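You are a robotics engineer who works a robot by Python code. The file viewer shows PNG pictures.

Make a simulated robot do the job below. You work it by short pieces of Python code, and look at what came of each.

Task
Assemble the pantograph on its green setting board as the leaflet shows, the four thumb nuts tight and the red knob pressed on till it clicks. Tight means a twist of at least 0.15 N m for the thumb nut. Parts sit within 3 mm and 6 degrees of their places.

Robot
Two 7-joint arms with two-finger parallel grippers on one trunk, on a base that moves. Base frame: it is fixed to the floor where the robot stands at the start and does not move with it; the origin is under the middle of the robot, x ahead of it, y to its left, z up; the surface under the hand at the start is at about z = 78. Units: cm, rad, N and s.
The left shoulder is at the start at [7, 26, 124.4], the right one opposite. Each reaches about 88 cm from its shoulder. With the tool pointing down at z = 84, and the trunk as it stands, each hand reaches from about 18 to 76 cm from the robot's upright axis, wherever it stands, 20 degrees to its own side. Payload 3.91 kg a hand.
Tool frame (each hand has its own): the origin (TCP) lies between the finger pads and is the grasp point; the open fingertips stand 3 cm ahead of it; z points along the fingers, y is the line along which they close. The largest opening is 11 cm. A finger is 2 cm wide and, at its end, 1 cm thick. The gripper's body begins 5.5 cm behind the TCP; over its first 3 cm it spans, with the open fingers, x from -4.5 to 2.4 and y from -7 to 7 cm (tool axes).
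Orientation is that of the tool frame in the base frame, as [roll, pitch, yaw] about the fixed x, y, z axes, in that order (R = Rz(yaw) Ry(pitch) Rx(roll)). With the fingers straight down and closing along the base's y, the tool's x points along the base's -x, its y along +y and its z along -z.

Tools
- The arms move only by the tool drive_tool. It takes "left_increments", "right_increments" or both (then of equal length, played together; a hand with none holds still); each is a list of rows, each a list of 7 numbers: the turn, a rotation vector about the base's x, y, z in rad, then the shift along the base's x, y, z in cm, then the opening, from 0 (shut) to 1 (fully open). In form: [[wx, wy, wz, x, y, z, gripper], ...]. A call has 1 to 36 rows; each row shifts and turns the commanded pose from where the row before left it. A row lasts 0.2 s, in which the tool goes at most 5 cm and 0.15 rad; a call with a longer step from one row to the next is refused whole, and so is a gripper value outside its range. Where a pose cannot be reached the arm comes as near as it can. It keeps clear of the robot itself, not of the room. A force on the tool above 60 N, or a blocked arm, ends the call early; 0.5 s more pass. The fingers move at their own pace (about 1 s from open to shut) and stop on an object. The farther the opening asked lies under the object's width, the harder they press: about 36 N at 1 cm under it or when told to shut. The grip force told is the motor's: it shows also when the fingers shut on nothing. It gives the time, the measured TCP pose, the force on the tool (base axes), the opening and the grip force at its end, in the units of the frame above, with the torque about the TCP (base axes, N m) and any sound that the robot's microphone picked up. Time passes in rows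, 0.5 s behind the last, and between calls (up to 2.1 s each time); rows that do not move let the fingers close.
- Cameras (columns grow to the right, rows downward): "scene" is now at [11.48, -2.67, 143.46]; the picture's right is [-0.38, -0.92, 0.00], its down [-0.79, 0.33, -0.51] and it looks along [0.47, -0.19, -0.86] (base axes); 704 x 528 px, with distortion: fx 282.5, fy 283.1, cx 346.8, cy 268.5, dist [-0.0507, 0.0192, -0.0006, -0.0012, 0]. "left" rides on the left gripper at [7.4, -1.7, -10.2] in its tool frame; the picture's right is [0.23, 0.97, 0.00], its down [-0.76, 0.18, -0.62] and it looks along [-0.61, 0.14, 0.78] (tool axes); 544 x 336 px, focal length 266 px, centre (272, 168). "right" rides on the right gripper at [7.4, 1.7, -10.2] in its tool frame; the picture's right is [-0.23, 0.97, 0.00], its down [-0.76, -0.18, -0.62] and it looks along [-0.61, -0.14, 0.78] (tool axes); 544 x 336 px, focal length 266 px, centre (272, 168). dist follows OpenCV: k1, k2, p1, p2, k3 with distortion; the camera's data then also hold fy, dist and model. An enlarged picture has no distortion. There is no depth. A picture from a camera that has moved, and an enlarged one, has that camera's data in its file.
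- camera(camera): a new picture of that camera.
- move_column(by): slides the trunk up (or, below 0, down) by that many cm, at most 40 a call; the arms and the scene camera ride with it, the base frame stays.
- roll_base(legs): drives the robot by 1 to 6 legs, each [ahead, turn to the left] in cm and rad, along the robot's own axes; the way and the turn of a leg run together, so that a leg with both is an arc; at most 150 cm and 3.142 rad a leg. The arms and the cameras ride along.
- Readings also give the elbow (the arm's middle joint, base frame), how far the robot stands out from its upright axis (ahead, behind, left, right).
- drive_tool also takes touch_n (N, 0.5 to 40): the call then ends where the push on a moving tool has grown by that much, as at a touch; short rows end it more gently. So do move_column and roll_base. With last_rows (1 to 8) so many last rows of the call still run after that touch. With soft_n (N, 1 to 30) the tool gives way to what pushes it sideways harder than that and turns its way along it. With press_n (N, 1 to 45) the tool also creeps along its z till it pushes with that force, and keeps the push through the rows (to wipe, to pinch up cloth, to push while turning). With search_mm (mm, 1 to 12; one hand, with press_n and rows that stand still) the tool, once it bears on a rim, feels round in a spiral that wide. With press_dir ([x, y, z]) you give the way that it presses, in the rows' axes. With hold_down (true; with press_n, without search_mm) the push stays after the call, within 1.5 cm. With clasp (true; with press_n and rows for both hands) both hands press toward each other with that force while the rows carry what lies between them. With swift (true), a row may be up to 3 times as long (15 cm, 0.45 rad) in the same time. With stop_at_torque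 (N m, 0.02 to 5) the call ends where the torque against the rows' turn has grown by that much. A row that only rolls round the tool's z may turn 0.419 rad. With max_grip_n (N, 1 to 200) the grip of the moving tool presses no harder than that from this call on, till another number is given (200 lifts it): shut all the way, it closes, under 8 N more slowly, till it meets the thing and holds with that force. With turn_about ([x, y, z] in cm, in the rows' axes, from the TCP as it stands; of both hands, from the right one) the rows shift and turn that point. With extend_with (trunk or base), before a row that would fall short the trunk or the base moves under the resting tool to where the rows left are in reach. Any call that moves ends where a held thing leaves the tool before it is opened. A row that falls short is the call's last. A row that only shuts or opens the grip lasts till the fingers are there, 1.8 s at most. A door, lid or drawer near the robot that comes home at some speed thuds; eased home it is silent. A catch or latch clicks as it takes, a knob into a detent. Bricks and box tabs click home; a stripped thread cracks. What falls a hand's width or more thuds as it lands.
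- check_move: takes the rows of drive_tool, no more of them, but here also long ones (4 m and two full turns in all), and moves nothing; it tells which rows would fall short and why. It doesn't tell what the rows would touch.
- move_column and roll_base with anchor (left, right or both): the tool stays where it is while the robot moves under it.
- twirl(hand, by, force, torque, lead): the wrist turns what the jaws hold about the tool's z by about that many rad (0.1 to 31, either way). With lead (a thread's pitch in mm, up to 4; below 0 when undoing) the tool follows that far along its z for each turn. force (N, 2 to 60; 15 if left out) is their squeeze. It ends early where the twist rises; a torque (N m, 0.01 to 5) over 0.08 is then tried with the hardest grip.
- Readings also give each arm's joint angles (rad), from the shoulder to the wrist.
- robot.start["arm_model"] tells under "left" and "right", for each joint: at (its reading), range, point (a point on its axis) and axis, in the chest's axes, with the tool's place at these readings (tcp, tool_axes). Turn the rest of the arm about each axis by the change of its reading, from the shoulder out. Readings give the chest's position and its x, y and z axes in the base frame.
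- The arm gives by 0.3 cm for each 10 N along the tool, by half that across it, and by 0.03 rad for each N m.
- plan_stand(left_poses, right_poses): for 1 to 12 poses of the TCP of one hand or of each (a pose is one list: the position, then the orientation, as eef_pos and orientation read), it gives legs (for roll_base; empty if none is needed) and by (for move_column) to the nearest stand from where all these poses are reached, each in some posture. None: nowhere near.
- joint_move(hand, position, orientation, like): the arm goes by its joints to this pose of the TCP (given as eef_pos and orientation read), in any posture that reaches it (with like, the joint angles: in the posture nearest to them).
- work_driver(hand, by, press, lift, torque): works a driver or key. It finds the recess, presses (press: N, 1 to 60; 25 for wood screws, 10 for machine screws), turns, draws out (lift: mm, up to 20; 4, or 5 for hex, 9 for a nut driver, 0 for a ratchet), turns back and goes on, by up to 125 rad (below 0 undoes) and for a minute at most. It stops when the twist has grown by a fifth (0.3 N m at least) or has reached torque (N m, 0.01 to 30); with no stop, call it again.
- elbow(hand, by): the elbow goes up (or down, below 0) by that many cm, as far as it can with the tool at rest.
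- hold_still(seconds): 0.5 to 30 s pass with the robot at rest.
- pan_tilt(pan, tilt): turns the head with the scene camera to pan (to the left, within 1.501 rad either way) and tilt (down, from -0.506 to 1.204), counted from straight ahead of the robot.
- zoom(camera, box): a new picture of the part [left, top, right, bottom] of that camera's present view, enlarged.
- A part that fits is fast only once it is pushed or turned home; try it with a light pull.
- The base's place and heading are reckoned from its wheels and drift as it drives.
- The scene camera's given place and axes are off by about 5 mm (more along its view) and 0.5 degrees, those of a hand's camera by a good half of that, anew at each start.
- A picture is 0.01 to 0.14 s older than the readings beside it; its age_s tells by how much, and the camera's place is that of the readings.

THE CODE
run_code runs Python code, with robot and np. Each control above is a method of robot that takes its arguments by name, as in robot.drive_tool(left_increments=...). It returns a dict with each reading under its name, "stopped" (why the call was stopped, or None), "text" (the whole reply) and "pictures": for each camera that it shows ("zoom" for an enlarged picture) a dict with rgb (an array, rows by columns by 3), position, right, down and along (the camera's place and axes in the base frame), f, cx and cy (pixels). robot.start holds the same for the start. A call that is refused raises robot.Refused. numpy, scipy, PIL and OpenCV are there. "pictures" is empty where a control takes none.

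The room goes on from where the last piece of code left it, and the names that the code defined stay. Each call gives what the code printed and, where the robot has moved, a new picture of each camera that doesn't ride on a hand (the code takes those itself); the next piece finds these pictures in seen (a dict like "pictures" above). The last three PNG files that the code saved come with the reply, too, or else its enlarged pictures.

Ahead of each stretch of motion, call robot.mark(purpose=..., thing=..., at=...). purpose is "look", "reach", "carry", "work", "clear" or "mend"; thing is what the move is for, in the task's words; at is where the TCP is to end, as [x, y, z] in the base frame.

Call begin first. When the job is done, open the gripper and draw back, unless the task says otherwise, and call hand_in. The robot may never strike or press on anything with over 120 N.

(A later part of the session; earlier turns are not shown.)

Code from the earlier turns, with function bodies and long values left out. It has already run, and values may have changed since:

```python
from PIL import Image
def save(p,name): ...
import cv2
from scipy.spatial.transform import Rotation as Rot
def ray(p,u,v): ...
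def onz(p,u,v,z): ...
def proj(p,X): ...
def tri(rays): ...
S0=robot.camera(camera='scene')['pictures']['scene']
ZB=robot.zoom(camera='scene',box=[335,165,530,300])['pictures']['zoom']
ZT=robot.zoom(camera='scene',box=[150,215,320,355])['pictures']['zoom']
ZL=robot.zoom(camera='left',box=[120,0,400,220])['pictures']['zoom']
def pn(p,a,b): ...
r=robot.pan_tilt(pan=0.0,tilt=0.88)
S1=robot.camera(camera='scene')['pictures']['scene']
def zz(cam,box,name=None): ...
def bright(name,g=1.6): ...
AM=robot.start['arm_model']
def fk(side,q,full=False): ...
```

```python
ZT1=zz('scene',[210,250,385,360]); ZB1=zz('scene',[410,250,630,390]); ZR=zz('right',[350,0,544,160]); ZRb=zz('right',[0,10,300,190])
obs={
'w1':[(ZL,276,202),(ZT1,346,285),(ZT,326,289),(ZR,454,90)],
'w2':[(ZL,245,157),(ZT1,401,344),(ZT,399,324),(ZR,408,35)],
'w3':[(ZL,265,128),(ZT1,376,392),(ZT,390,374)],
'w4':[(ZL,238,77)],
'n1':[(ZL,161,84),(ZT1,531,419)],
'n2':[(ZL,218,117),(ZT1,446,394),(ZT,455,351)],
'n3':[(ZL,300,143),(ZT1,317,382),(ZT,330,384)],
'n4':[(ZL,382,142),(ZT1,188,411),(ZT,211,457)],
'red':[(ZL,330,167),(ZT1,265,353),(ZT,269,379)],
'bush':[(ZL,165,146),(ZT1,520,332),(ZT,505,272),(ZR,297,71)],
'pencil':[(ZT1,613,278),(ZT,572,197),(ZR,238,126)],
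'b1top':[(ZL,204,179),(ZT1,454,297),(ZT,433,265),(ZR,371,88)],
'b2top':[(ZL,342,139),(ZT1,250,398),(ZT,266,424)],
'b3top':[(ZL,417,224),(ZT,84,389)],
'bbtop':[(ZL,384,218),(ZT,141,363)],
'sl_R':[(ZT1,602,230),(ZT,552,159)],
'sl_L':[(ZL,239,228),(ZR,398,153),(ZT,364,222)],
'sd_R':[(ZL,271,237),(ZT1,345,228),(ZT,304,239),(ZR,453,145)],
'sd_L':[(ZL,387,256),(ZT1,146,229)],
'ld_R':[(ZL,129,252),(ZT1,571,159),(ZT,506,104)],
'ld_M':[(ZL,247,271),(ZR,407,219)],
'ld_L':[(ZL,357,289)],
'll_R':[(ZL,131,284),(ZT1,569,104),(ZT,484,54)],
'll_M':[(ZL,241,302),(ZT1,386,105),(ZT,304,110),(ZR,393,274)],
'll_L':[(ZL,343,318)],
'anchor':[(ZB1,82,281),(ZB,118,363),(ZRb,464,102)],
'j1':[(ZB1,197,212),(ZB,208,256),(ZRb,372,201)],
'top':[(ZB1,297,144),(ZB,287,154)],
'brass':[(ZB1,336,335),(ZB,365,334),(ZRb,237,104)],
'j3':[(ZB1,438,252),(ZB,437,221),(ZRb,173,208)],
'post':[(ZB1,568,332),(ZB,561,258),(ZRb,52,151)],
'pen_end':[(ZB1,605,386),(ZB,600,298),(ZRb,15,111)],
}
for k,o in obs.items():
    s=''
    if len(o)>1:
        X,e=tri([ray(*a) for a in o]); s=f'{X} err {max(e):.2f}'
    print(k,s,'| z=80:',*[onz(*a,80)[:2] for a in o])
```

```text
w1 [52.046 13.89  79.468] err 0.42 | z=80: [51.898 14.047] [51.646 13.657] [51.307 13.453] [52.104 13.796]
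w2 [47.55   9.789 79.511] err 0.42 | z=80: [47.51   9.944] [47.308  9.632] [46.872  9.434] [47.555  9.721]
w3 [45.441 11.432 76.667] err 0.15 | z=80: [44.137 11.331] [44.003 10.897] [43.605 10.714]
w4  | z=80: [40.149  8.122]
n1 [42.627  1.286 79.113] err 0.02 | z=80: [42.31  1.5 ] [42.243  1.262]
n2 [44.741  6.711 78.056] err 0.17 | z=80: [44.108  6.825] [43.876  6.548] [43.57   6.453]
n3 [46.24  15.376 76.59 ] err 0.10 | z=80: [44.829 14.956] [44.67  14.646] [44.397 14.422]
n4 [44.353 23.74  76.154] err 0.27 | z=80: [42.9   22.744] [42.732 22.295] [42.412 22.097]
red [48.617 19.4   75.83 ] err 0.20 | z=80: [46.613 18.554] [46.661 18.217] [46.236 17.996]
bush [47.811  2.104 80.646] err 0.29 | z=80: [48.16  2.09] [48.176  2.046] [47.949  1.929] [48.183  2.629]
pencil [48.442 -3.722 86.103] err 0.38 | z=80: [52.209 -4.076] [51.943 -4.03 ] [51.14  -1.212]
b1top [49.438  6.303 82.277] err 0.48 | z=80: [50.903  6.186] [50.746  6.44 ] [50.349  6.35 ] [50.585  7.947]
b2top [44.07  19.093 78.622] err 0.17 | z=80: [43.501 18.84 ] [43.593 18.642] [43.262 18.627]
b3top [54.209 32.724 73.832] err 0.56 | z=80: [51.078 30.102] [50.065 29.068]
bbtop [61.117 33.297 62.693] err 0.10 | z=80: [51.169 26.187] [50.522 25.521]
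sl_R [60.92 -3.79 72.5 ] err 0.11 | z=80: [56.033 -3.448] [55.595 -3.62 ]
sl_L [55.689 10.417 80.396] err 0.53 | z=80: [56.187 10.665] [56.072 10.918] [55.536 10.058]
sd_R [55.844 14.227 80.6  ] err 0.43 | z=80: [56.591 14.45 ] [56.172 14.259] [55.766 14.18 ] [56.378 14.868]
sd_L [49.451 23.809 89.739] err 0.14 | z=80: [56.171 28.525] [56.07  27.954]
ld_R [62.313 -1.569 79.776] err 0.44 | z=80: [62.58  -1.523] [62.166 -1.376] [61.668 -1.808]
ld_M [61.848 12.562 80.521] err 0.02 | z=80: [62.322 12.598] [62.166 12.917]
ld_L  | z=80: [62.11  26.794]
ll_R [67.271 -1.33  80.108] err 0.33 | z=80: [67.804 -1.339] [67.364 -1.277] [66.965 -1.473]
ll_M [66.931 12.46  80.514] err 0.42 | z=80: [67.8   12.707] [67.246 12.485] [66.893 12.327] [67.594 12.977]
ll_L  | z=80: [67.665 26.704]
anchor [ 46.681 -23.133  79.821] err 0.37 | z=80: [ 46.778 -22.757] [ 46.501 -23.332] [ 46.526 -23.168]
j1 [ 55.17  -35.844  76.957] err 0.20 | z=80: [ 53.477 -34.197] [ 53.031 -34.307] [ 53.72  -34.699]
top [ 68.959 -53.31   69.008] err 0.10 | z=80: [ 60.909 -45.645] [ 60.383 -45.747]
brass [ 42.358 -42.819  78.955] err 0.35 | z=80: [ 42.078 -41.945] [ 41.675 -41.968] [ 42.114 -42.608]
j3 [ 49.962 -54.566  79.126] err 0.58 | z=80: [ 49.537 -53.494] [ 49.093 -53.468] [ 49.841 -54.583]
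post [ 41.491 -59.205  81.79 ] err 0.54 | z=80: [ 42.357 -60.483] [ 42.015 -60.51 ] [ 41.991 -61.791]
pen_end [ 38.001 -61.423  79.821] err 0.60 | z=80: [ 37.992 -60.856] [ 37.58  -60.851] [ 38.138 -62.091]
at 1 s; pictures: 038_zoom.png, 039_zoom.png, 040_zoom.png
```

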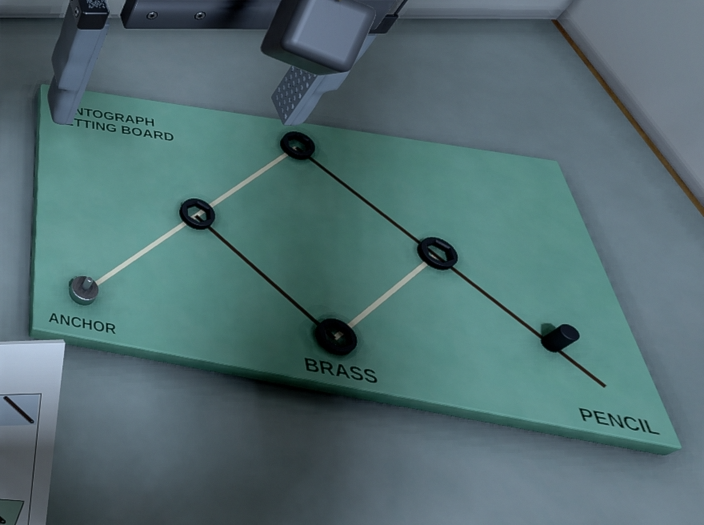

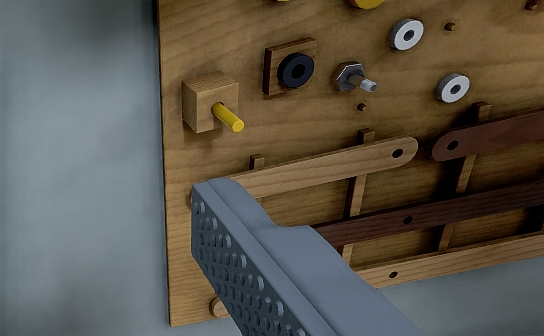

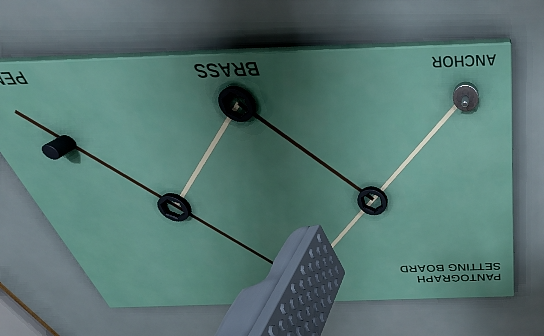

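```python
def Rdown(yaw): return Rot.from_euler('xyz',[np.pi,0,yaw]).as_matrix()
def rodr(a,th):
    K=np.array([[0,-a[2],a[1]],[a[2],0,-a[0]],[-a[1],a[0],0]]);return np.eye(3)+np.sin(th)*K+(1-np.cos(th))*K@K
AMn={s:dict(ax=[np.array(a)/np.linalg.norm(a) for a in AM[s]['axis']],pt=np.array(AM[s]['point']),at=np.array(AM[s]['at']),rg=np.array(AM[s]['range']),tcp=np.array(AM[s]['tcp']),Rt=Rot.from_matrix(np.array(AM[s]['tool_axes']).T).as_matrix()) for s in AM}
def fk2(side,q):
    m=AMn[side];R=np.eye(3);t=np.zeros(3);P=[];A=[]
    for i in range(7):
        a=m['ax'][i];p=m['pt'][i];P.append(R@p+t);A.append(R@a)
        Ri=rodr(a,q[i]-m['at'][i]);t=t+R@(p-Ri@p);R=R@Ri
    return R@m['tcp']+t,R@m['Rt'],np.array(P),np.array(A)
def ik(side,T,Rt,q0,it=60,center=0.0):
    q=np.array(q0,float);rg=AMn[side]['rg']
    for k in range(it):
        t,R,P,A=fk2(side,q)
        e=np.r_[(T-t)/30,Rot.from_matrix(Rt@R.T).as_rotvec()]
        J=np.r_[np.cross(A,t-P).T/30,A.T]
        Jp=J.T@np.linalg.inv(J@J.T+1e-3*np.eye(6))
        dq=Jp@e
        if center and k<it-10:
            g=(rg.mean(1)-q)/(np.ptp(rg,axis=1)/2);g=g**3
            dq+=(np.eye(7)-np.linalg.pinv(J)@J)@g*center
        n=np.abs(dq).max()
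        if n>0.3:dq*=0.3/n
        q=np.clip(q+dq,rg[:,0],rg[:,1])
        if np.linalg.norm(e)<1e-4 and not center:break
    return q,np.linalg.norm(e)
def chestT(th,dz): return rodr(np.array([0,0,1.]),th),np.array([0.05,0.1,124.33+dz])
tests={'b3':(50.5,29.5,83),'bar':(67,12.5,83),'w4':(40,8,82),'n4':(42.8,22.5,82),'n1':(42.5,1.3,82),'pen':(48.4,-3.7,87),'anchor':(46.6,-23,83),'anchorHi':(46.6,-23,93),'j1':(54,-34.6,83),'top':(61.5,-46.2,83),'brass':(42.3,-42.8,83),'j3':(50,-54.5,83),'pend':(38,-61.5,86),'pendHi':(38,-61.5,95)}
for th,dz in [(0.35,0),(0.52,0),(0.52,-6),(0.44,-3)]:
    Rc,tc=chestT(th,dz);print('---',th,dz)
    for k,v in tests.items():
        q,e=ik('right',Rc.T@(np.array(v)-tc),Rc.T@Rdown(0),[1.2,0.6,-1.2,1.5,-0.5,0.3,0],center=0.3)
        t,R,P,A=fk2('right',q);P=P@Rc.T+tc
        print(k,q.round(2),round(e,3),'elb',P[3].round(0),'j5',P[4].round(0))
```

```text
--- 0.35 0
b3 [ 1.46 -0.4  -2.55  0.57 -0.87  0.66  0.2 ] 0.34 elb [ 42.   5. 118.] j5 [ 52.  23. 108.]
bar [ 1.45 -0.18 -2.54  0.5  -0.87  0.71 -0.21] 0.0 elb [ 47.  -1. 117.] j5 [ 62.  14. 108.]
w4 [ 1.42  0.12 -1.97  1.84 -1.2  -0.26  0.49] 0.0 elb [ 51. -11. 117.] j5 [ 42.   9. 109.]
n4 [ 1.37 -0.21 -1.87  1.17 -1.26 -0.08  0.18] 0.0 elb [ 45.   0. 116.] j5 [ 43.  23. 109.]
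n1 [ 1.41  0.31 -1.97  1.96 -1.2  -0.31  0.4 ] 0.0 elb [ 53. -18. 117.] j5 [ 45.   2. 108.]
pen [ 1.54  0.5  -1.95  1.99 -1.22 -0.18  0.24] 0.0 elb [ 53. -25. 122.] j5 [ 50.  -3. 114.]
anchor [ 1.23  1.07 -1.72  2.14 -1.26 -0.38 -0.21] 0.0 elb [ 45. -45. 117.] j5 [ 49. -24. 109.]
anchorHi [ 1.63  1.11 -1.86  2.34 -1.38 -0.15 -0.01] 0.0 elb [ 45. -46. 125.] j5 [ 48. -23. 120.]
j1 [ 1.06  1.27 -1.46  1.79 -1.23 -0.22 -0.75] 0.0 elb [ 39. -51. 118.] j5 [ 55. -36. 110.]
top [ 1.11  1.25 -1.47  1.23 -1.21 -0.02 -1.26] 0.0 elb [ 40. -50. 118.] j5 [ 62. -46. 110.]
brass [ 0.24  1.62 -0.95  2.06 -0.91 -0.27 -0.85] 0.0 elb [ 30. -57. 124.] j5 [ 44. -44. 109.]
j3 [ 0.34  1.58 -0.95  1.53 -0.96  0.03 -1.26] 0.0 elb [ 31. -57. 123.] j5 [ 50. -54. 110.]
pend [ 0.11  1.9  -1.34  1.73 -0.34  0.17 -1.2 ] 0.0 elb [ 28. -57. 134.] j5 [ 38. -60. 113.]
pendHi [ 0.3   2.09 -1.33  1.84 -0.53  0.27 -1.24] 0.0 elb [ 23. -56. 140.] j5 [ 37. -60. 121.]
--- 0.52 0
b3 [ 1.36 -0.2  -1.81  0.71 -1.29  0.01 -0.11] 0.0 elb [ 45.   8. 116.] j5 [ 50.  30. 110.]
bar [ 1.38  0.23 -1.77  0.78 -1.27  0.04 -0.47] 0.0 elb [ 54.  -6. 117.] j5 [ 67.  13. 110.]
w4 [ 1.41  0.29 -1.99  2.01 -1.2  -0.33  0.63] 0.0 elb [ 55.  -8. 117.] j5 [ 42.  10. 108.]
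n4 [ 1.4   0.   -1.9   1.43 -1.22 -0.12  0.39] 0.0 elb [ 50.   2. 117.] j5 [ 44.  23. 109.]
n1 [ 1.39  0.5  -1.98  2.12 -1.22 -0.39  0.52] 0.0 elb [ 56. -16. 117.] j5 [ 45.   3. 108.]
pen [ 1.51  0.73 -1.94  2.15 -1.25 -0.26  0.34] 0.0 elb [ 57. -24. 121.] j5 [ 50.  -3. 113.]
anchor [ 0.91  1.32 -1.44  2.24 -1.24 -0.44 -0.21] 0.0 elb [ 45. -45. 117.] j5 [ 50. -24. 109.]
anchorHi [ 1.37  1.39 -1.58  2.46 -1.47 -0.18  0.01] 0.009 elb [ 46. -46. 122.] j5 [ 48. -23. 120.]
j1 [ 0.47  1.53 -1.    1.89 -1.07 -0.2  -0.75] 0.0 elb [ 41. -50. 121.] j5 [ 55. -36. 110.]
top [ 0.54  1.51 -1.05  1.36 -1.06  0.05 -1.2 ] 0.0 elb [ 41. -50. 121.] j5 [ 61. -46. 110.]
brass [ 0.08  1.83 -1.26  2.1  -0.39 -0.23 -0.88] 0.0 elb [ 38. -51. 131.] j5 [ 43. -44. 110.]
j3 [ 0.08  1.8  -1.26  1.61 -0.39  0.19 -1.05] 0.0 elb [ 38. -51. 130.] j5 [ 49. -53. 110.]
pend [-0.07  1.91 -1.72  1.69  0.21  0.22 -1.05] 0.0 elb [ 37. -51. 134.] j5 [ 37. -60. 113.]
pendHi [ 0.39  2.18 -1.76  1.81 -0.25  0.32 -1.24] 0.0 elb [ 29. -51. 142.] j5 [ 37. -59. 121.]
--- 0.52 -6
b3 [ 1.54 -0.16 -1.93  0.94 -1.26  0.18  0.08] 0.0 elb [ 47.   7. 116.] j5 [ 49.  29. 110.]
bar [ 1.53  0.27 -1.89  0.97 -1.28  0.15 -0.33] 0.0 elb [ 55.  -7. 116.] j5 [ 66.  13. 110.]
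w4 [ 1.59  0.28 -2.    2.14 -1.19 -0.21  0.76] 0.0 elb [ 55.  -7. 118.] j5 [ 41.   9. 109.]
n4 [ 1.57  0.01 -1.94  1.57 -1.2   0.    0.51] 0.0 elb [ 51.   2. 117.] j5 [ 43.  22. 109.]
n1 [ 1.57  0.49 -2.01  2.25 -1.22 -0.27  0.66] 0.0 elb [ 57. -15. 117.] j5 [ 44.   3. 108.]
pen [ 1.7   0.74 -1.97  2.26 -1.27 -0.12  0.43] 0.0 elb [ 57. -24. 121.] j5 [ 49.  -3. 114.]
anchor [ 1.18  1.37 -1.53  2.38 -1.39 -0.3  -0.07] 0.0 elb [ 46. -46. 114.] j5 [ 49. -23. 109.]
anchorHi [ 1.8   1.41 -1.75  2.51 -1.47  0.05  0.09] 0.142 elb [ 45. -46. 120.] j5 [ 47. -23. 120.]
j1 [ 0.39  1.62 -0.79  2.   -1.19 -0.12 -0.67] 0.0 elb [ 40. -51. 119.] j5 [ 55. -35. 110.]
top [ 0.45  1.6  -0.84  1.45 -1.19  0.07 -1.17] 0.0 elb [ 40. -51. 118.] j5 [ 61. -46. 110.]
brass [ 0.21  1.98 -1.29  2.2  -0.48 -0.16 -0.84] 0.0 elb [ 35. -51. 130.] j5 [ 43. -44. 110.]
j3 [ 0.19  1.93 -1.29  1.71 -0.47  0.24 -1.06] 0.0 elb [ 36. -51. 129.] j5 [ 49. -53. 110.]
pend [ 0.28  2.09 -1.79  1.78 -0.09  0.29 -1.18] 0.0 elb [ 32. -51. 134.] j5 [ 37. -59. 112.]
pendHi [ 0.5   2.32 -1.65  1.84 -0.48  0.41 -1.31] 0.0 elb [ 24. -51. 139.] j5 [ 37. -59. 121.]
--- 0.44 -3
b3 [ 1.46 -0.35 -2.04  0.64 -1.22  0.28 -0.07] 0.0 elb [ 42.   8. 116.] j5 [ 48.  30. 109.]
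bar [ 1.45  0.07 -1.91  0.66 -1.26  0.2  -0.49] 0.0 elb [ 51.  -4. 116.] j5 [ 66.  13. 110.]
w4 [ 1.5   0.2  -1.99  2.   -1.2  -0.24  0.63] 0.0 elb [ 53.  -9. 118.] j5 [ 41.   9. 109.]
n4 [ 1.48 -0.1  -1.92  1.39 -1.22 -0.03  0.37] 0.0 elb [ 48.   1. 117.] j5 [ 43.  23. 109.]
n1 [ 1.49  0.41 -2.    2.11 -1.21 -0.29  0.53] 0.0 elb [ 55. -17. 117.] j5 [ 44.   2. 108.]
pen [ 1.62  0.62 -1.96  2.13 -1.24 -0.16  0.34] 0.0 elb [ 55. -25. 122.] j5 [ 50.  -3. 114.]
anchor [ 1.23  1.23 -1.66  2.27 -1.32 -0.35 -0.13] 0.0 elb [ 45. -46. 116.] j5 [ 49. -23. 109.]
anchorHi [ 1.68  1.26 -1.8   2.45 -1.47 -0.07  0.05] 0.006 elb [ 45. -46. 122.] j5 [ 47. -23. 120.]
j1 [ 0.89  1.44 -1.25  1.9  -1.26 -0.19 -0.71] 0.0 elb [ 39. -51. 117.] j5 [ 55. -36. 110.]
top [ 0.96  1.43 -1.28  1.35 -1.24 -0.01 -1.23] 0.0 elb [ 40. -51. 117.] j5 [ 62. -46. 110.]
brass [ 0.16  1.83 -1.08  2.14 -0.65 -0.21 -0.83] 0.0 elb [ 34. -54. 128.] j5 [ 43. -44. 110.]
j3 [ 0.13  1.8  -1.05  1.64 -0.65  0.17 -1.12] 0.0 elb [ 34. -54. 127.] j5 [ 49. -53. 110.]
pend [ 0.14  2.   -1.57  1.77 -0.14  0.23 -1.16] 0.0 elb [ 31. -54. 134.] j5 [ 37. -60. 113.]
pendHi [ 0.41  2.21 -1.52  1.85 -0.48  0.34 -1.27] 0.0 elb [ 24. -53. 140.] j5 [ 37. -59. 121.]
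at 1 s; pictures: none, as the robot has not moved
```

```python
import time
ST={k:v for k,v in r.items() if k not in('pictures',)} if 'right_eef_pos' in r else None
def upd(r):
    global ST
    if 'right_eef_pos' in r: ST={k:v for k,v in r.items() if k!='pictures'}
    return r
def pose():
    return np.array(ST['right_eef_pos'],float),Rot.from_euler('xyz',ST['right_orientation']).as_matrix()
def yaw_of(R): return np.arctan2(R[1,0],R[0,0])
def wrap(a): return (a+np.pi)%(2*np.pi)-np.pi
def brief(r):
    p,R=pose()
    tilt=Rot.from_matrix(R@Rdown(yaw_of(R)).T).as_rotvec()[:2]
    print('t',r.get('time_s'),'pos',p,'yaw %.4f'%yaw_of(R),'tilt',tilt,'F',r['right_contact_force'],'T',r['right_ft_torque'],'open',r['right_opening'],'gf',r['right_gripper_force'],'elb',r['right_elbow'],'stopped',r['stopped'])
    extra=[l for l in r['text'].split('\n') if not l.startswith(('time_s','left_','right_','trunk travel','robot x','stands out','chest ','head pan'))]
    if extra: print('   >>',' | '.join(extra))
GRIP=[1.0]
def plan_rows(wps,vmax=4.0,wmax=0.13,blend=2.5,g=None,grange=(0.0,1.0),dyaw0=None,minrows=2,Rend=None):
    """wps: list of (x,y,z,yaw); smooth eased path with rounded corners, tool kept vertical"""
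    p0,R0=pose();y0=yaw_of(R0)
    P=[np.r_[p0,y0]]
    for i,w in enumerate(wps):
        w=np.array(w,float)
        d=wrap(w[3]-P[-1][3]) if not(i==0 and dyaw0 is not None) else dyaw0
        P.append(np.r_[w[:3],P[-1][3]+d])
    P=np.array(P)
    sc=np.array([1,1,1,vmax/wmax])
    def ln(a): return max(np.linalg.norm(a[:3]),abs(a[3])*sc[3])
    pts=[P[0]]
    for i in range(1,len(P)-1):
        a,b,c=P[i-1],P[i],P[i+1];l1,l2=ln(b-a),ln(c-b)
        bl=blend[i-1] if isinstance(blend,(list,tuple)) else blend
        s=b+(a-b)*min(bl/max(l1,1e-6),0.5 if i>1 else 0.9);e=b+(c-b)*min(bl/max(l2,1e-6),0.5 if i<len(P)-2 else 0.9)
        for t in np.linspace(0,1,12): pts.append((1-t)**2*s+2*t*(1-t)*b+t*t*e)
    pts.append(P[-1]);pts=np.array(pts)
    S=np.r_[0,np.cumsum([ln(d) for d in np.diff(pts,axis=0)])]+np.arange(len(pts))*1e-9
    L=S[-1];n=minrows
    while True:
        k=np.arange(n)+0.5;v=np.minimum(1,np.minimum(k,n-k)/3.0);v=v/v.sum()*L
        if v.max()<=vmax:break
        n+=1
    s=np.r_[0,np.cumsum(v)]
    Q=np.array([np.interp(s,S,pts[:,j]) for j in range(4)]).T
    tilt0=Rot.from_matrix(R0@Rdown(y0).T).as_rotvec()
    tilt1=np.zeros(3) if Rend is None else np.array(Rend,float)
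    Rs=[Rot.from_rotvec(tilt0*(1-f)+tilt1*f).as_matrix()@Rdown(q[3]) for q,f in zip(Q,s/max(L,1e-9))]
    g0=GRIP[0];g1=g0 if g is None else g
    rows=[]
    for i in range(n):
        f=np.clip(((i+1)/n-grange[0])/max(grange[1]-grange[0],1e-6),0,1)
        rows.append([*map(float,Rot.from_matrix(Rs[i+1]@Rs[i].T).as_rotvec()),*map(float,Q[i+1,:3]-Q[i,:3]),float(g0+(g1-g0)*f)])
    return rows
def drive(rows,quiet=False,**kw):
    r=upd(robot.drive_tool(right_increments=rows,**kw));GRIP[0]=rows[-1][6]
    if not quiet: brief(r)
    return r
def go(wps,kw={},**k):
    rows=plan_rows(wps,**k)
    assert len(rows)<=36,len(rows)
    return drive(rows,**kw)
r=upd(robot.check_move(right_increments=[[0,0,0,0,0,0,1]]));print(r.keys())
ST=dict(robot.start)
rows=plan_rows([(45.5,-19.5,92,-0.5)],dyaw0=-(np.pi+0.5),wmax=0.145,g=0.35,grange=(0.2,0.9))
print(len(rows),robot.check_move(right_increments=rows)['text'])
print(ray(S1,352,13.5))
```

```text
dict_keys(['stopped', 'text', 'every row is in reach', 'pictures'])
29 every row is in reach
(array([ 12.99,   0.  , 144.6 ]), array([ 0.991, -0.013, -0.133]))
at 1 s; pictures: scene
```

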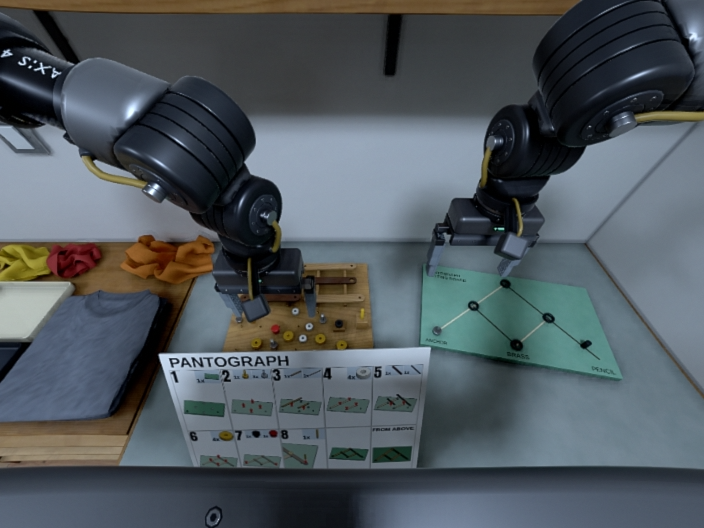

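```python
t0=time.time()
p=zz('right',[136,84,272,168]);print({k:v for k,v in p.items() if k!='rgb'},p['rgb'].shape,time.time()-t0)
def hires(cam='right',n=4,rows=None,cols=None):
    W,H=544,336;tw,th=W//n,H//n
    big=np.zeros((H*n,W*n,3),np.uint8);out=None
    for j in (rows if rows is not None else range(n)):
        for i in (cols if cols is not None else range(n)):
            p=zz(cam,[i*tw,j*th,(i+1)*tw,(j+1)*th])
            big[j*H:(j+1)*H,i*W:(i+1)*W]=p['rgb']
            if out is None:
                out={k:v for k,v in p.items() if k!='rgb'};out['cx']=p['cx']+i*W;out['cy']=p['cy']+j*H
    out['rgb']=big
    s=cam+'_';out['tcp']=np.array(ST[s+'eef_pos'],float);out['Rt']=Rot.from_euler('xyz',ST[s+'orientation']).as_matrix();out['open']=ST[s+'opening']
    return out
V={}
V['r0']=hires('right');V['l0']=hires('left');print(time.time()-t0,{k:v for k,v in V['r0'].items() if k!='rgb'})
def show(p,name,box=None,w=1100):
    a=p['rgb'] if isinstance(p,dict) else p
    if box is not None:a=a[box[1]:box[3],box[0]:box[2]]
    s=w/a.shape[1];Image.fromarray(cv2.resize(a,None,fx=s,fy=s,interpolation=cv2.INTER_AREA if s<1 else cv2.INTER_CUBIC)).save(name)
show(V['l0'],'a.png',(480,0,1600,880))
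show(V['r0'],'b.png',(0,80,1200,720))
```

```text
{'position': array([ 34.06, -17.57, 123.34]), 'right': array([ 0.23 ,  0.973, -0.001]), 'down': array([ 0.76 , -0.179,  0.624]), 'along': array([ 0.607, -0.144, -0.781]), 'f': 1064.4, 'cx': 544.0, 'cy': 336.0, 'age_s': 0.106} (336, 544, 3) 0.7053213119506836
12.710238933563232 {'position': array([ 34.06, -17.57, 123.34]), 'right': array([ 0.23 ,  0.973, -0.001]), 'down': array([ 0.76 , -0.179,  0.624]), 'along': array([ 0.607, -0.144, -0.781]), 'f': 1064.4, 'cx': 1088.0, 'cy': 672.0, 'age_s': 0.106, 'tcp': array([ 41.42, -19.24, 112.84]), 'Rt': array([[-1.   ,  0.002,  0.002],
       [ 0.002,  1.   , -0.001],
       [-0.002, -0.001, -1.   ]]), 'open': 11.0}
at 1 s; pictures: a.png, b.png
```

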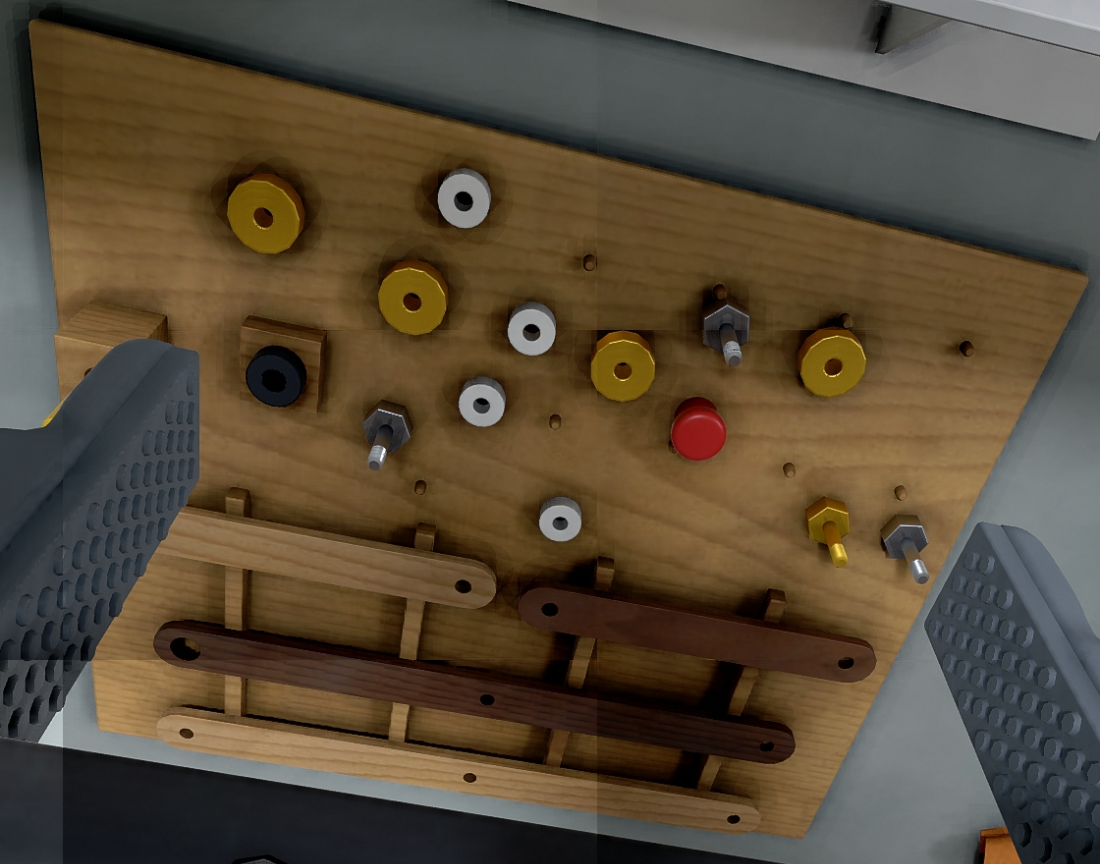

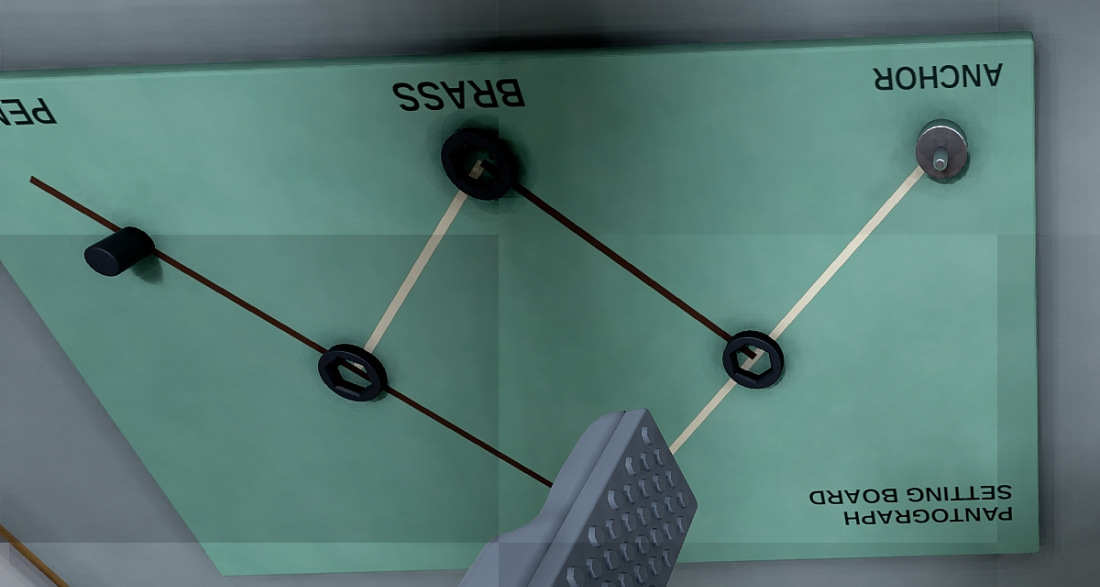

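```python
robot.mark(purpose='reach',thing='steel bolt',at=[49.4,6.3,83.5])
r=drive(rows)
print(r['right_joint angles'],r['chest position'],r['stands out'])
V['r1']=hires('right')
show(V['r1'],'a.png')
```

```text
t 7.3 pos [ 45.5  -19.37  92.19] yaw -0.4980 tilt [-0.003  0.   ] F [-0.8, 0.0, 0.9] T [0.02, 0.04, -0.01] open 3.87 gf 0.0 elb [41.91, -40.66, 127.48] stopped None
   >> right joints allow a turn about the tool's z of: [2.618, -3.491]
[1.7, 0.475, -1.99, 2.014, -1.197, -0.045, 0.435] [0.04, -0.14, 124.32] [53.7, 28.4, 42.3, 48.2]
at 7 s; pictures: scene, a.png
```

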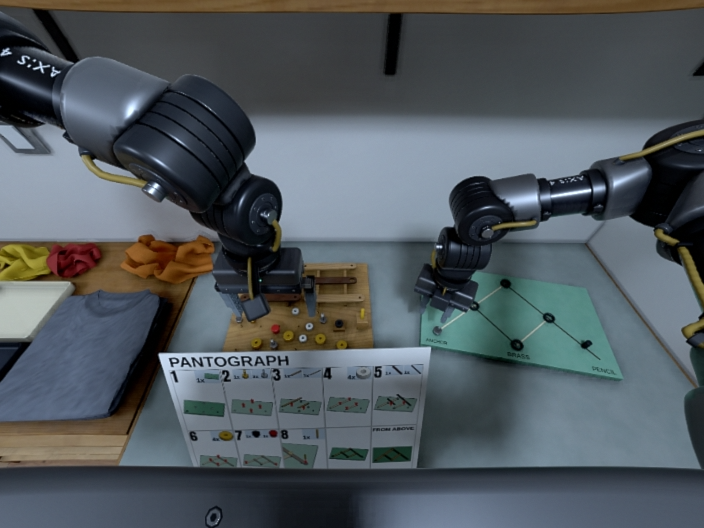

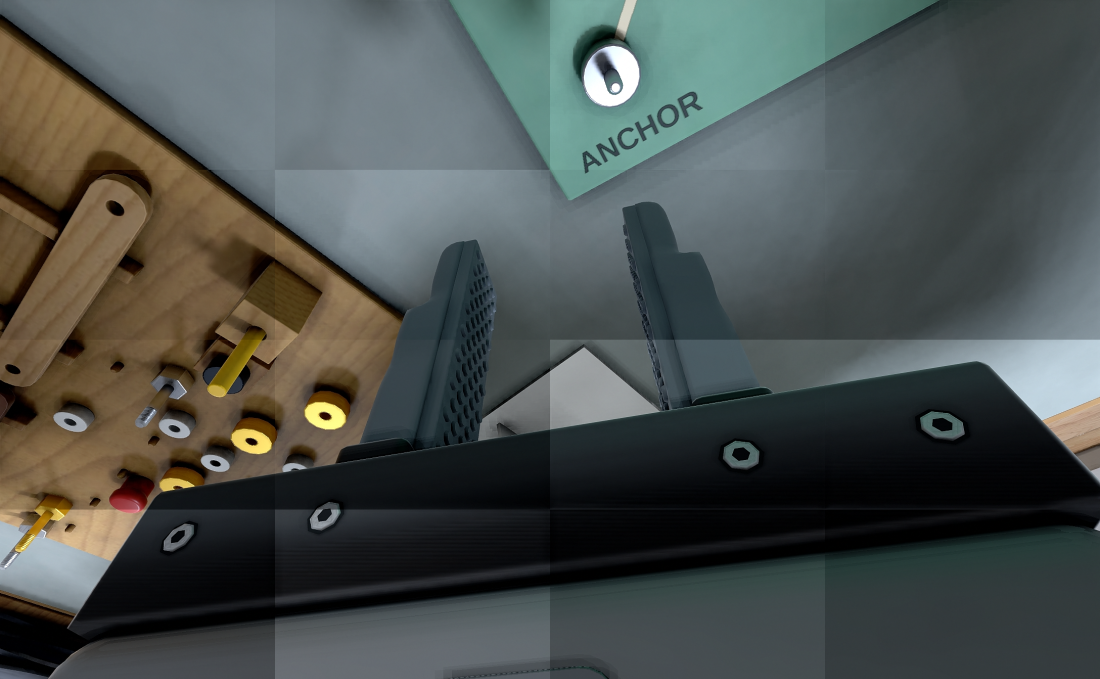

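```python
s=2176/1100
for uv in [(1045,417),(1100,398),(1070,445),(1100,432),(584,346),(570,199)]:
    print(uv,onz(V['r1'],uv[0]*s,uv[1]*s,78))
p=zz('right',[450,150,544,250],'a.png')
print(robot.plan_stand(right_poses=[[50.5,29.5,83,np.pi,0,0],[67,12.5,83,np.pi,0,-1.57],[46.6,-23,90,np.pi,0,0],[38,-61.5,88,np.pi,0,0]]))
```

```text
(1045, 417) [  9.888 -31.431  78.   ]
(1100, 398) [  9.519 -34.473  78.   ]
(1070, 445) [  5.559 -32.063  78.   ]
(1100, 432) [  5.734 -33.867  78.   ]
(584, 346) [ 34.837 -12.623  78.   ]
(570, 199) [ 42.348 -17.93   78.   ]
{'stopped': None, 'text': 'legs: [[0.0, -1.571], [-7.5, 0.0], [0.0, 2.094]]\nby: -10.0', 'legs': [[0.0, -1.571], [-7.5, 0.0], [0.0, 2.094]], 'by': -10.0, 'pictures': {}}
at 7 s; pictures: scene, a.png
```

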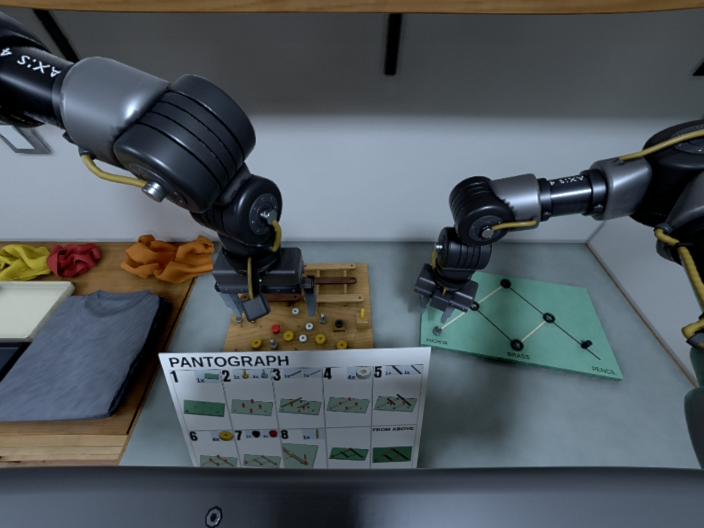

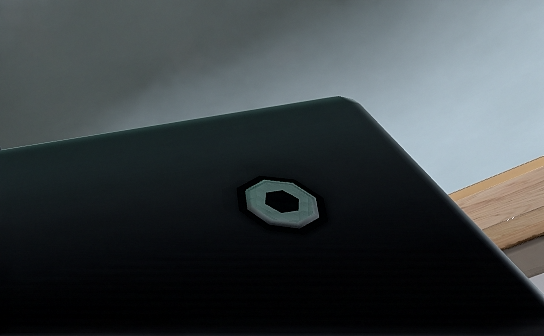

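```python
for ps in ([[95,-26,110,np.pi,-1.0,0]],[[85,-26,90,np.pi,0,0]],[[78,-26,90,np.pi,0,0]],[[50.5,29.5,83,np.pi,0,0]],[[67,12.5,83,np.pi,0,-1.57]],[[46.6,-23,90,np.pi,0,0],[50.5,29.5,83,np.pi,0,0]],[[38,-61.5,88,np.pi,0,0],[50.5,29.5,83,np.pi,0,0]],[[38,-61.5,88,np.pi,0,0],[67,12.5,83,np.pi,0,-1.57]],[[38,-61.5,88,np.pi,0,0],[67,10,83,np.pi,0,-1.57],[50.5,25.7,83,np.pi,0,0]]):
    print(ps,robot.plan_stand(right_poses=ps)['text'].replace('\n',' '))
# reach check: the same targets seen from a turned stand, expressed in the present stand
for th in (0.5,0.56,0.62):
    Rz=rodr(np.array([0,0,1.]),-th)
    for k,v,yw in [('b3',(50.5,29.5,83),0),('bar',(67,12.5,83),-1.57),('anchor',(46.6,-23,90),0),('pend',(38,-61.5,90),0),('top',(61.5,-46,83),0)]:
        t=Rz@np.array(v);p0,R0_=pose()
        rws=[[0,0,float(wrap(yw-th-yaw_of(R0_))),*map(float,np.r_[t[:2]-p0[:2],0]),0.35],[0,0,0,0,0,float(t[2]-p0[2]),0.35]]
        print(th,k,robot.check_move(right_increments=rws)['text'][:230])
```

```text
[[95, -26, 110, 3.141592653589793, -1.0, 0]] legs: [[7.5, 0.0], [0.0, 0.262]] by: 0.0
[[85, -26, 90, 3.141592653589793, 0, 0]] legs: [[0.0, -1.571], [15.0, 0.0], [0.0, 2.618]] by: -10.0
[[78, -26, 90, 3.141592653589793, 0, 0]] legs: [[0.0, -0.785], [10.61, 0.0], [0.0, 1.047]] by: -10.0
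[[50.5, 29.5, 83, 3.141592653589793, 0, 0]] legs: [[0.0, -1.571], [-7.5, 0.0], [0.0, 2.094]] by: -10.0
[[67, 12.5, 83, 3.141592653589793, 0, -1.57]] legs: [[0.0, -1.571], [-7.5, 0.0], [0.0, 2.094]] by: -10.0
[[46.6, -23, 90, 3.141592653589793, 0, 0], [50.5, 29.5, 83, 3.141592653589793, 0, 0]] legs: [[0.0, -1.571], [-7.5, 0.0], [0.0, 2.094]] by: -10.0
[[38, -61.5, 88, 3.141592653589793, 0, 0], [50.5, 29.5, 83, 3.141592653589793, 0, 0]] legs: [[0.0, -1.571], [-7.5, 0.0], [0.0, 2.094]] by: -10.0
[[38, -61.5, 88, 3.141592653589793, 0, 0], [67, 12.5, 83, 3.141592653589793, 0, -1.57]] legs: [[0.0, -1.571], [-7.5, 0.0], [0.0, 2.094]] by: -10.0
[[38, -61.5, 88, 3.141592653589793, 0, 0], [67, 10, 83, 3.141592653589793, 0, -1.57], [50.5, 25.7, 83, 3.141592653589793, 0, 0]] legs: [[0.0, 0.785], [10.61, 0.0], [0.0, -0.524]] by: 0.0
0.5 b3 every row is in reach
0.5 bar every row is in reach
0.5 anchor every row is in reach
0.5 pend every row is in reach
0.5 top every row is in reach
0.56 b3 every row is in reach
0.56 bar every row is in reach
0.56 anchor every row is in reach
0.56 pend right hand would fall short: row 1 (row 1: joint 3, 4 at its end (1 is at the shoulder); short by 43.2 cm and 0.035 rad; another posture of the arm reaches the last pose; with extend_with the robot looks for a place from which the
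0.56 top every row is in reach
0.62 b3 every row is in reach
0.62 bar every row is in reach
0.62 anchor every row is in reach
0.62 pend right hand would fall short: row 1, 2 (row 1: joint 3, 4 at its end (1 is at the shoulder); short by 50.9 cm and 0.087 rad; another posture of the arm reaches the last pose; with extend_with the robot looks for a place from which 
0.62 top every row is in reach
at 7 s; pictures: scene
```

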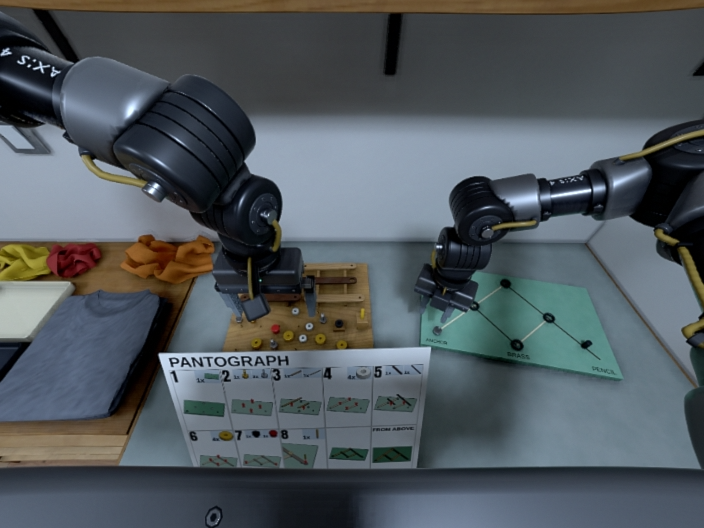

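```python
X,e=tri([ray(V['r1'],217*s,390*s),ray(ZR,238,126),ray(ZT1,613,278)]);print('pencil top',X,e)
if X[2]<87.5:
    r=upd(robot.roll_base(legs=[[0,0.5]]));print(r['text'])
    V['r2']=hires('right');show(V['r2'],'a.png')
```

```text
pencil top [48.63  -3.615 86.138] [np.float64(0.04189049127658657), np.float64(0.10995020788477135), np.float64(0.14777943344859323)]
time_s: 9.6
left_eef_pos: [26.1, 28.65, 107.95]
left_orientation: [-3.14, -0.001, -2.63]
left_contact_force: [0.8, 0.2, -0.3]
left_ft_torque: [0.04, 0.01, 0.01]
left_opening: 11.01
left_gripper_force: 0.1
left_joint angles: [2.054, 0.319, -1.754, 2.354, -1.225, 0.304, -2.667]
left_elbow: [17.9, 50.15, 140.97]
right_eef_pos: [49.12, 5.37, 92.18]
right_orientation: [-3.142, 0.001, 0.013]
right_contact_force: [-0.5, 0.3, -0.5]
right_ft_torque: [-0.01, -0.01, 0.03]
right_opening: 3.87
right_gripper_force: 0.0
right_joint angles: [1.712, 0.471, -2.012, 2.016, -1.178, -0.044, 0.435]
right_elbow: [56.24, -15.01, 128.03]
trunk travel left (down, up): [-75.4, 18.6]
robot x, y, heading: [-0.27, 0.01, 0.51]
stands out: [53.7, 28.4, 42.4, 48.0]
chest position: [0.04, 0.12, 124.31]
chest axes: [[0.8726, 0.4885, -0.0002], [-0.4885, 0.8726, -0.0005], [-0.0001, 0.0005, 1.0]]
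head pan, tilt: [0.002, 0.881]
at 10 s; pictures: scene, a.png
```

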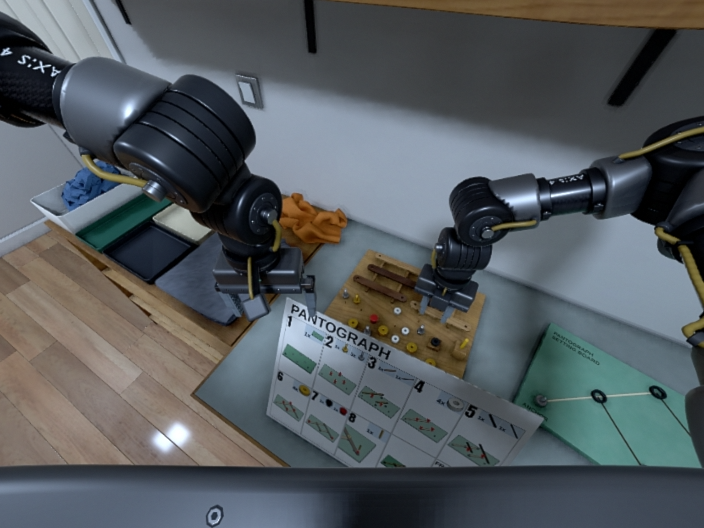

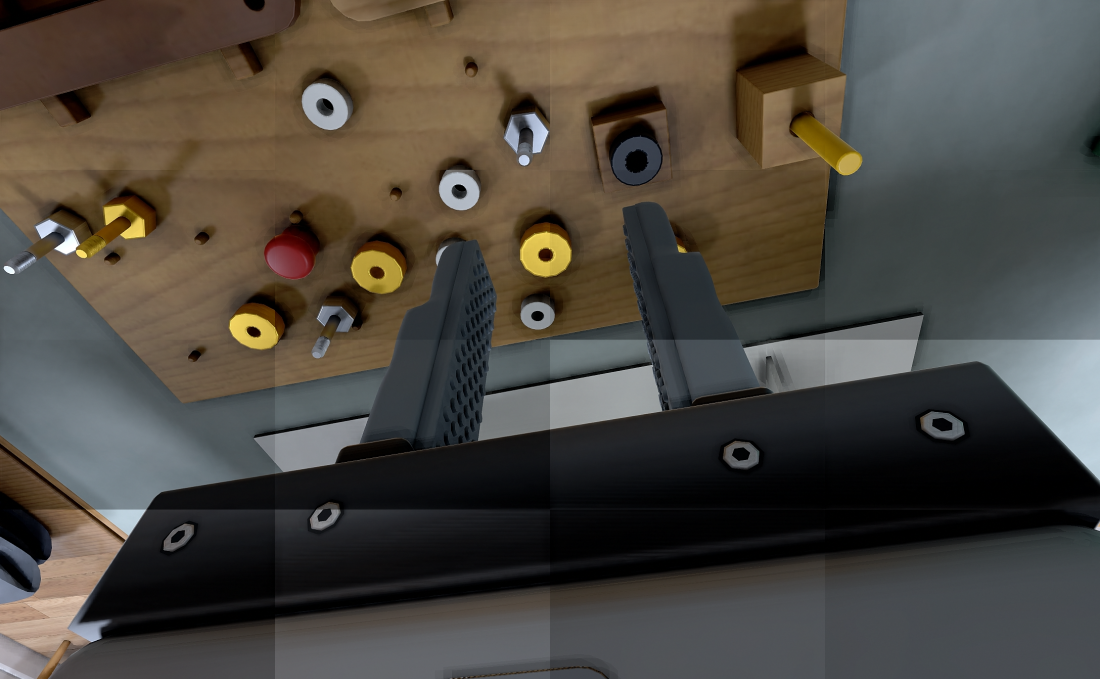

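```python
p=zz('scene',[255,360,400,470],'a.png');bright('a.png',1.3)
ZS2=zz('scene',[320,245,490,375],'b.png')
show(V['r2'],'c.png',(760,60,1460,620))
```

```text
at 10 s; pictures: a.png, b.png, c.png
```

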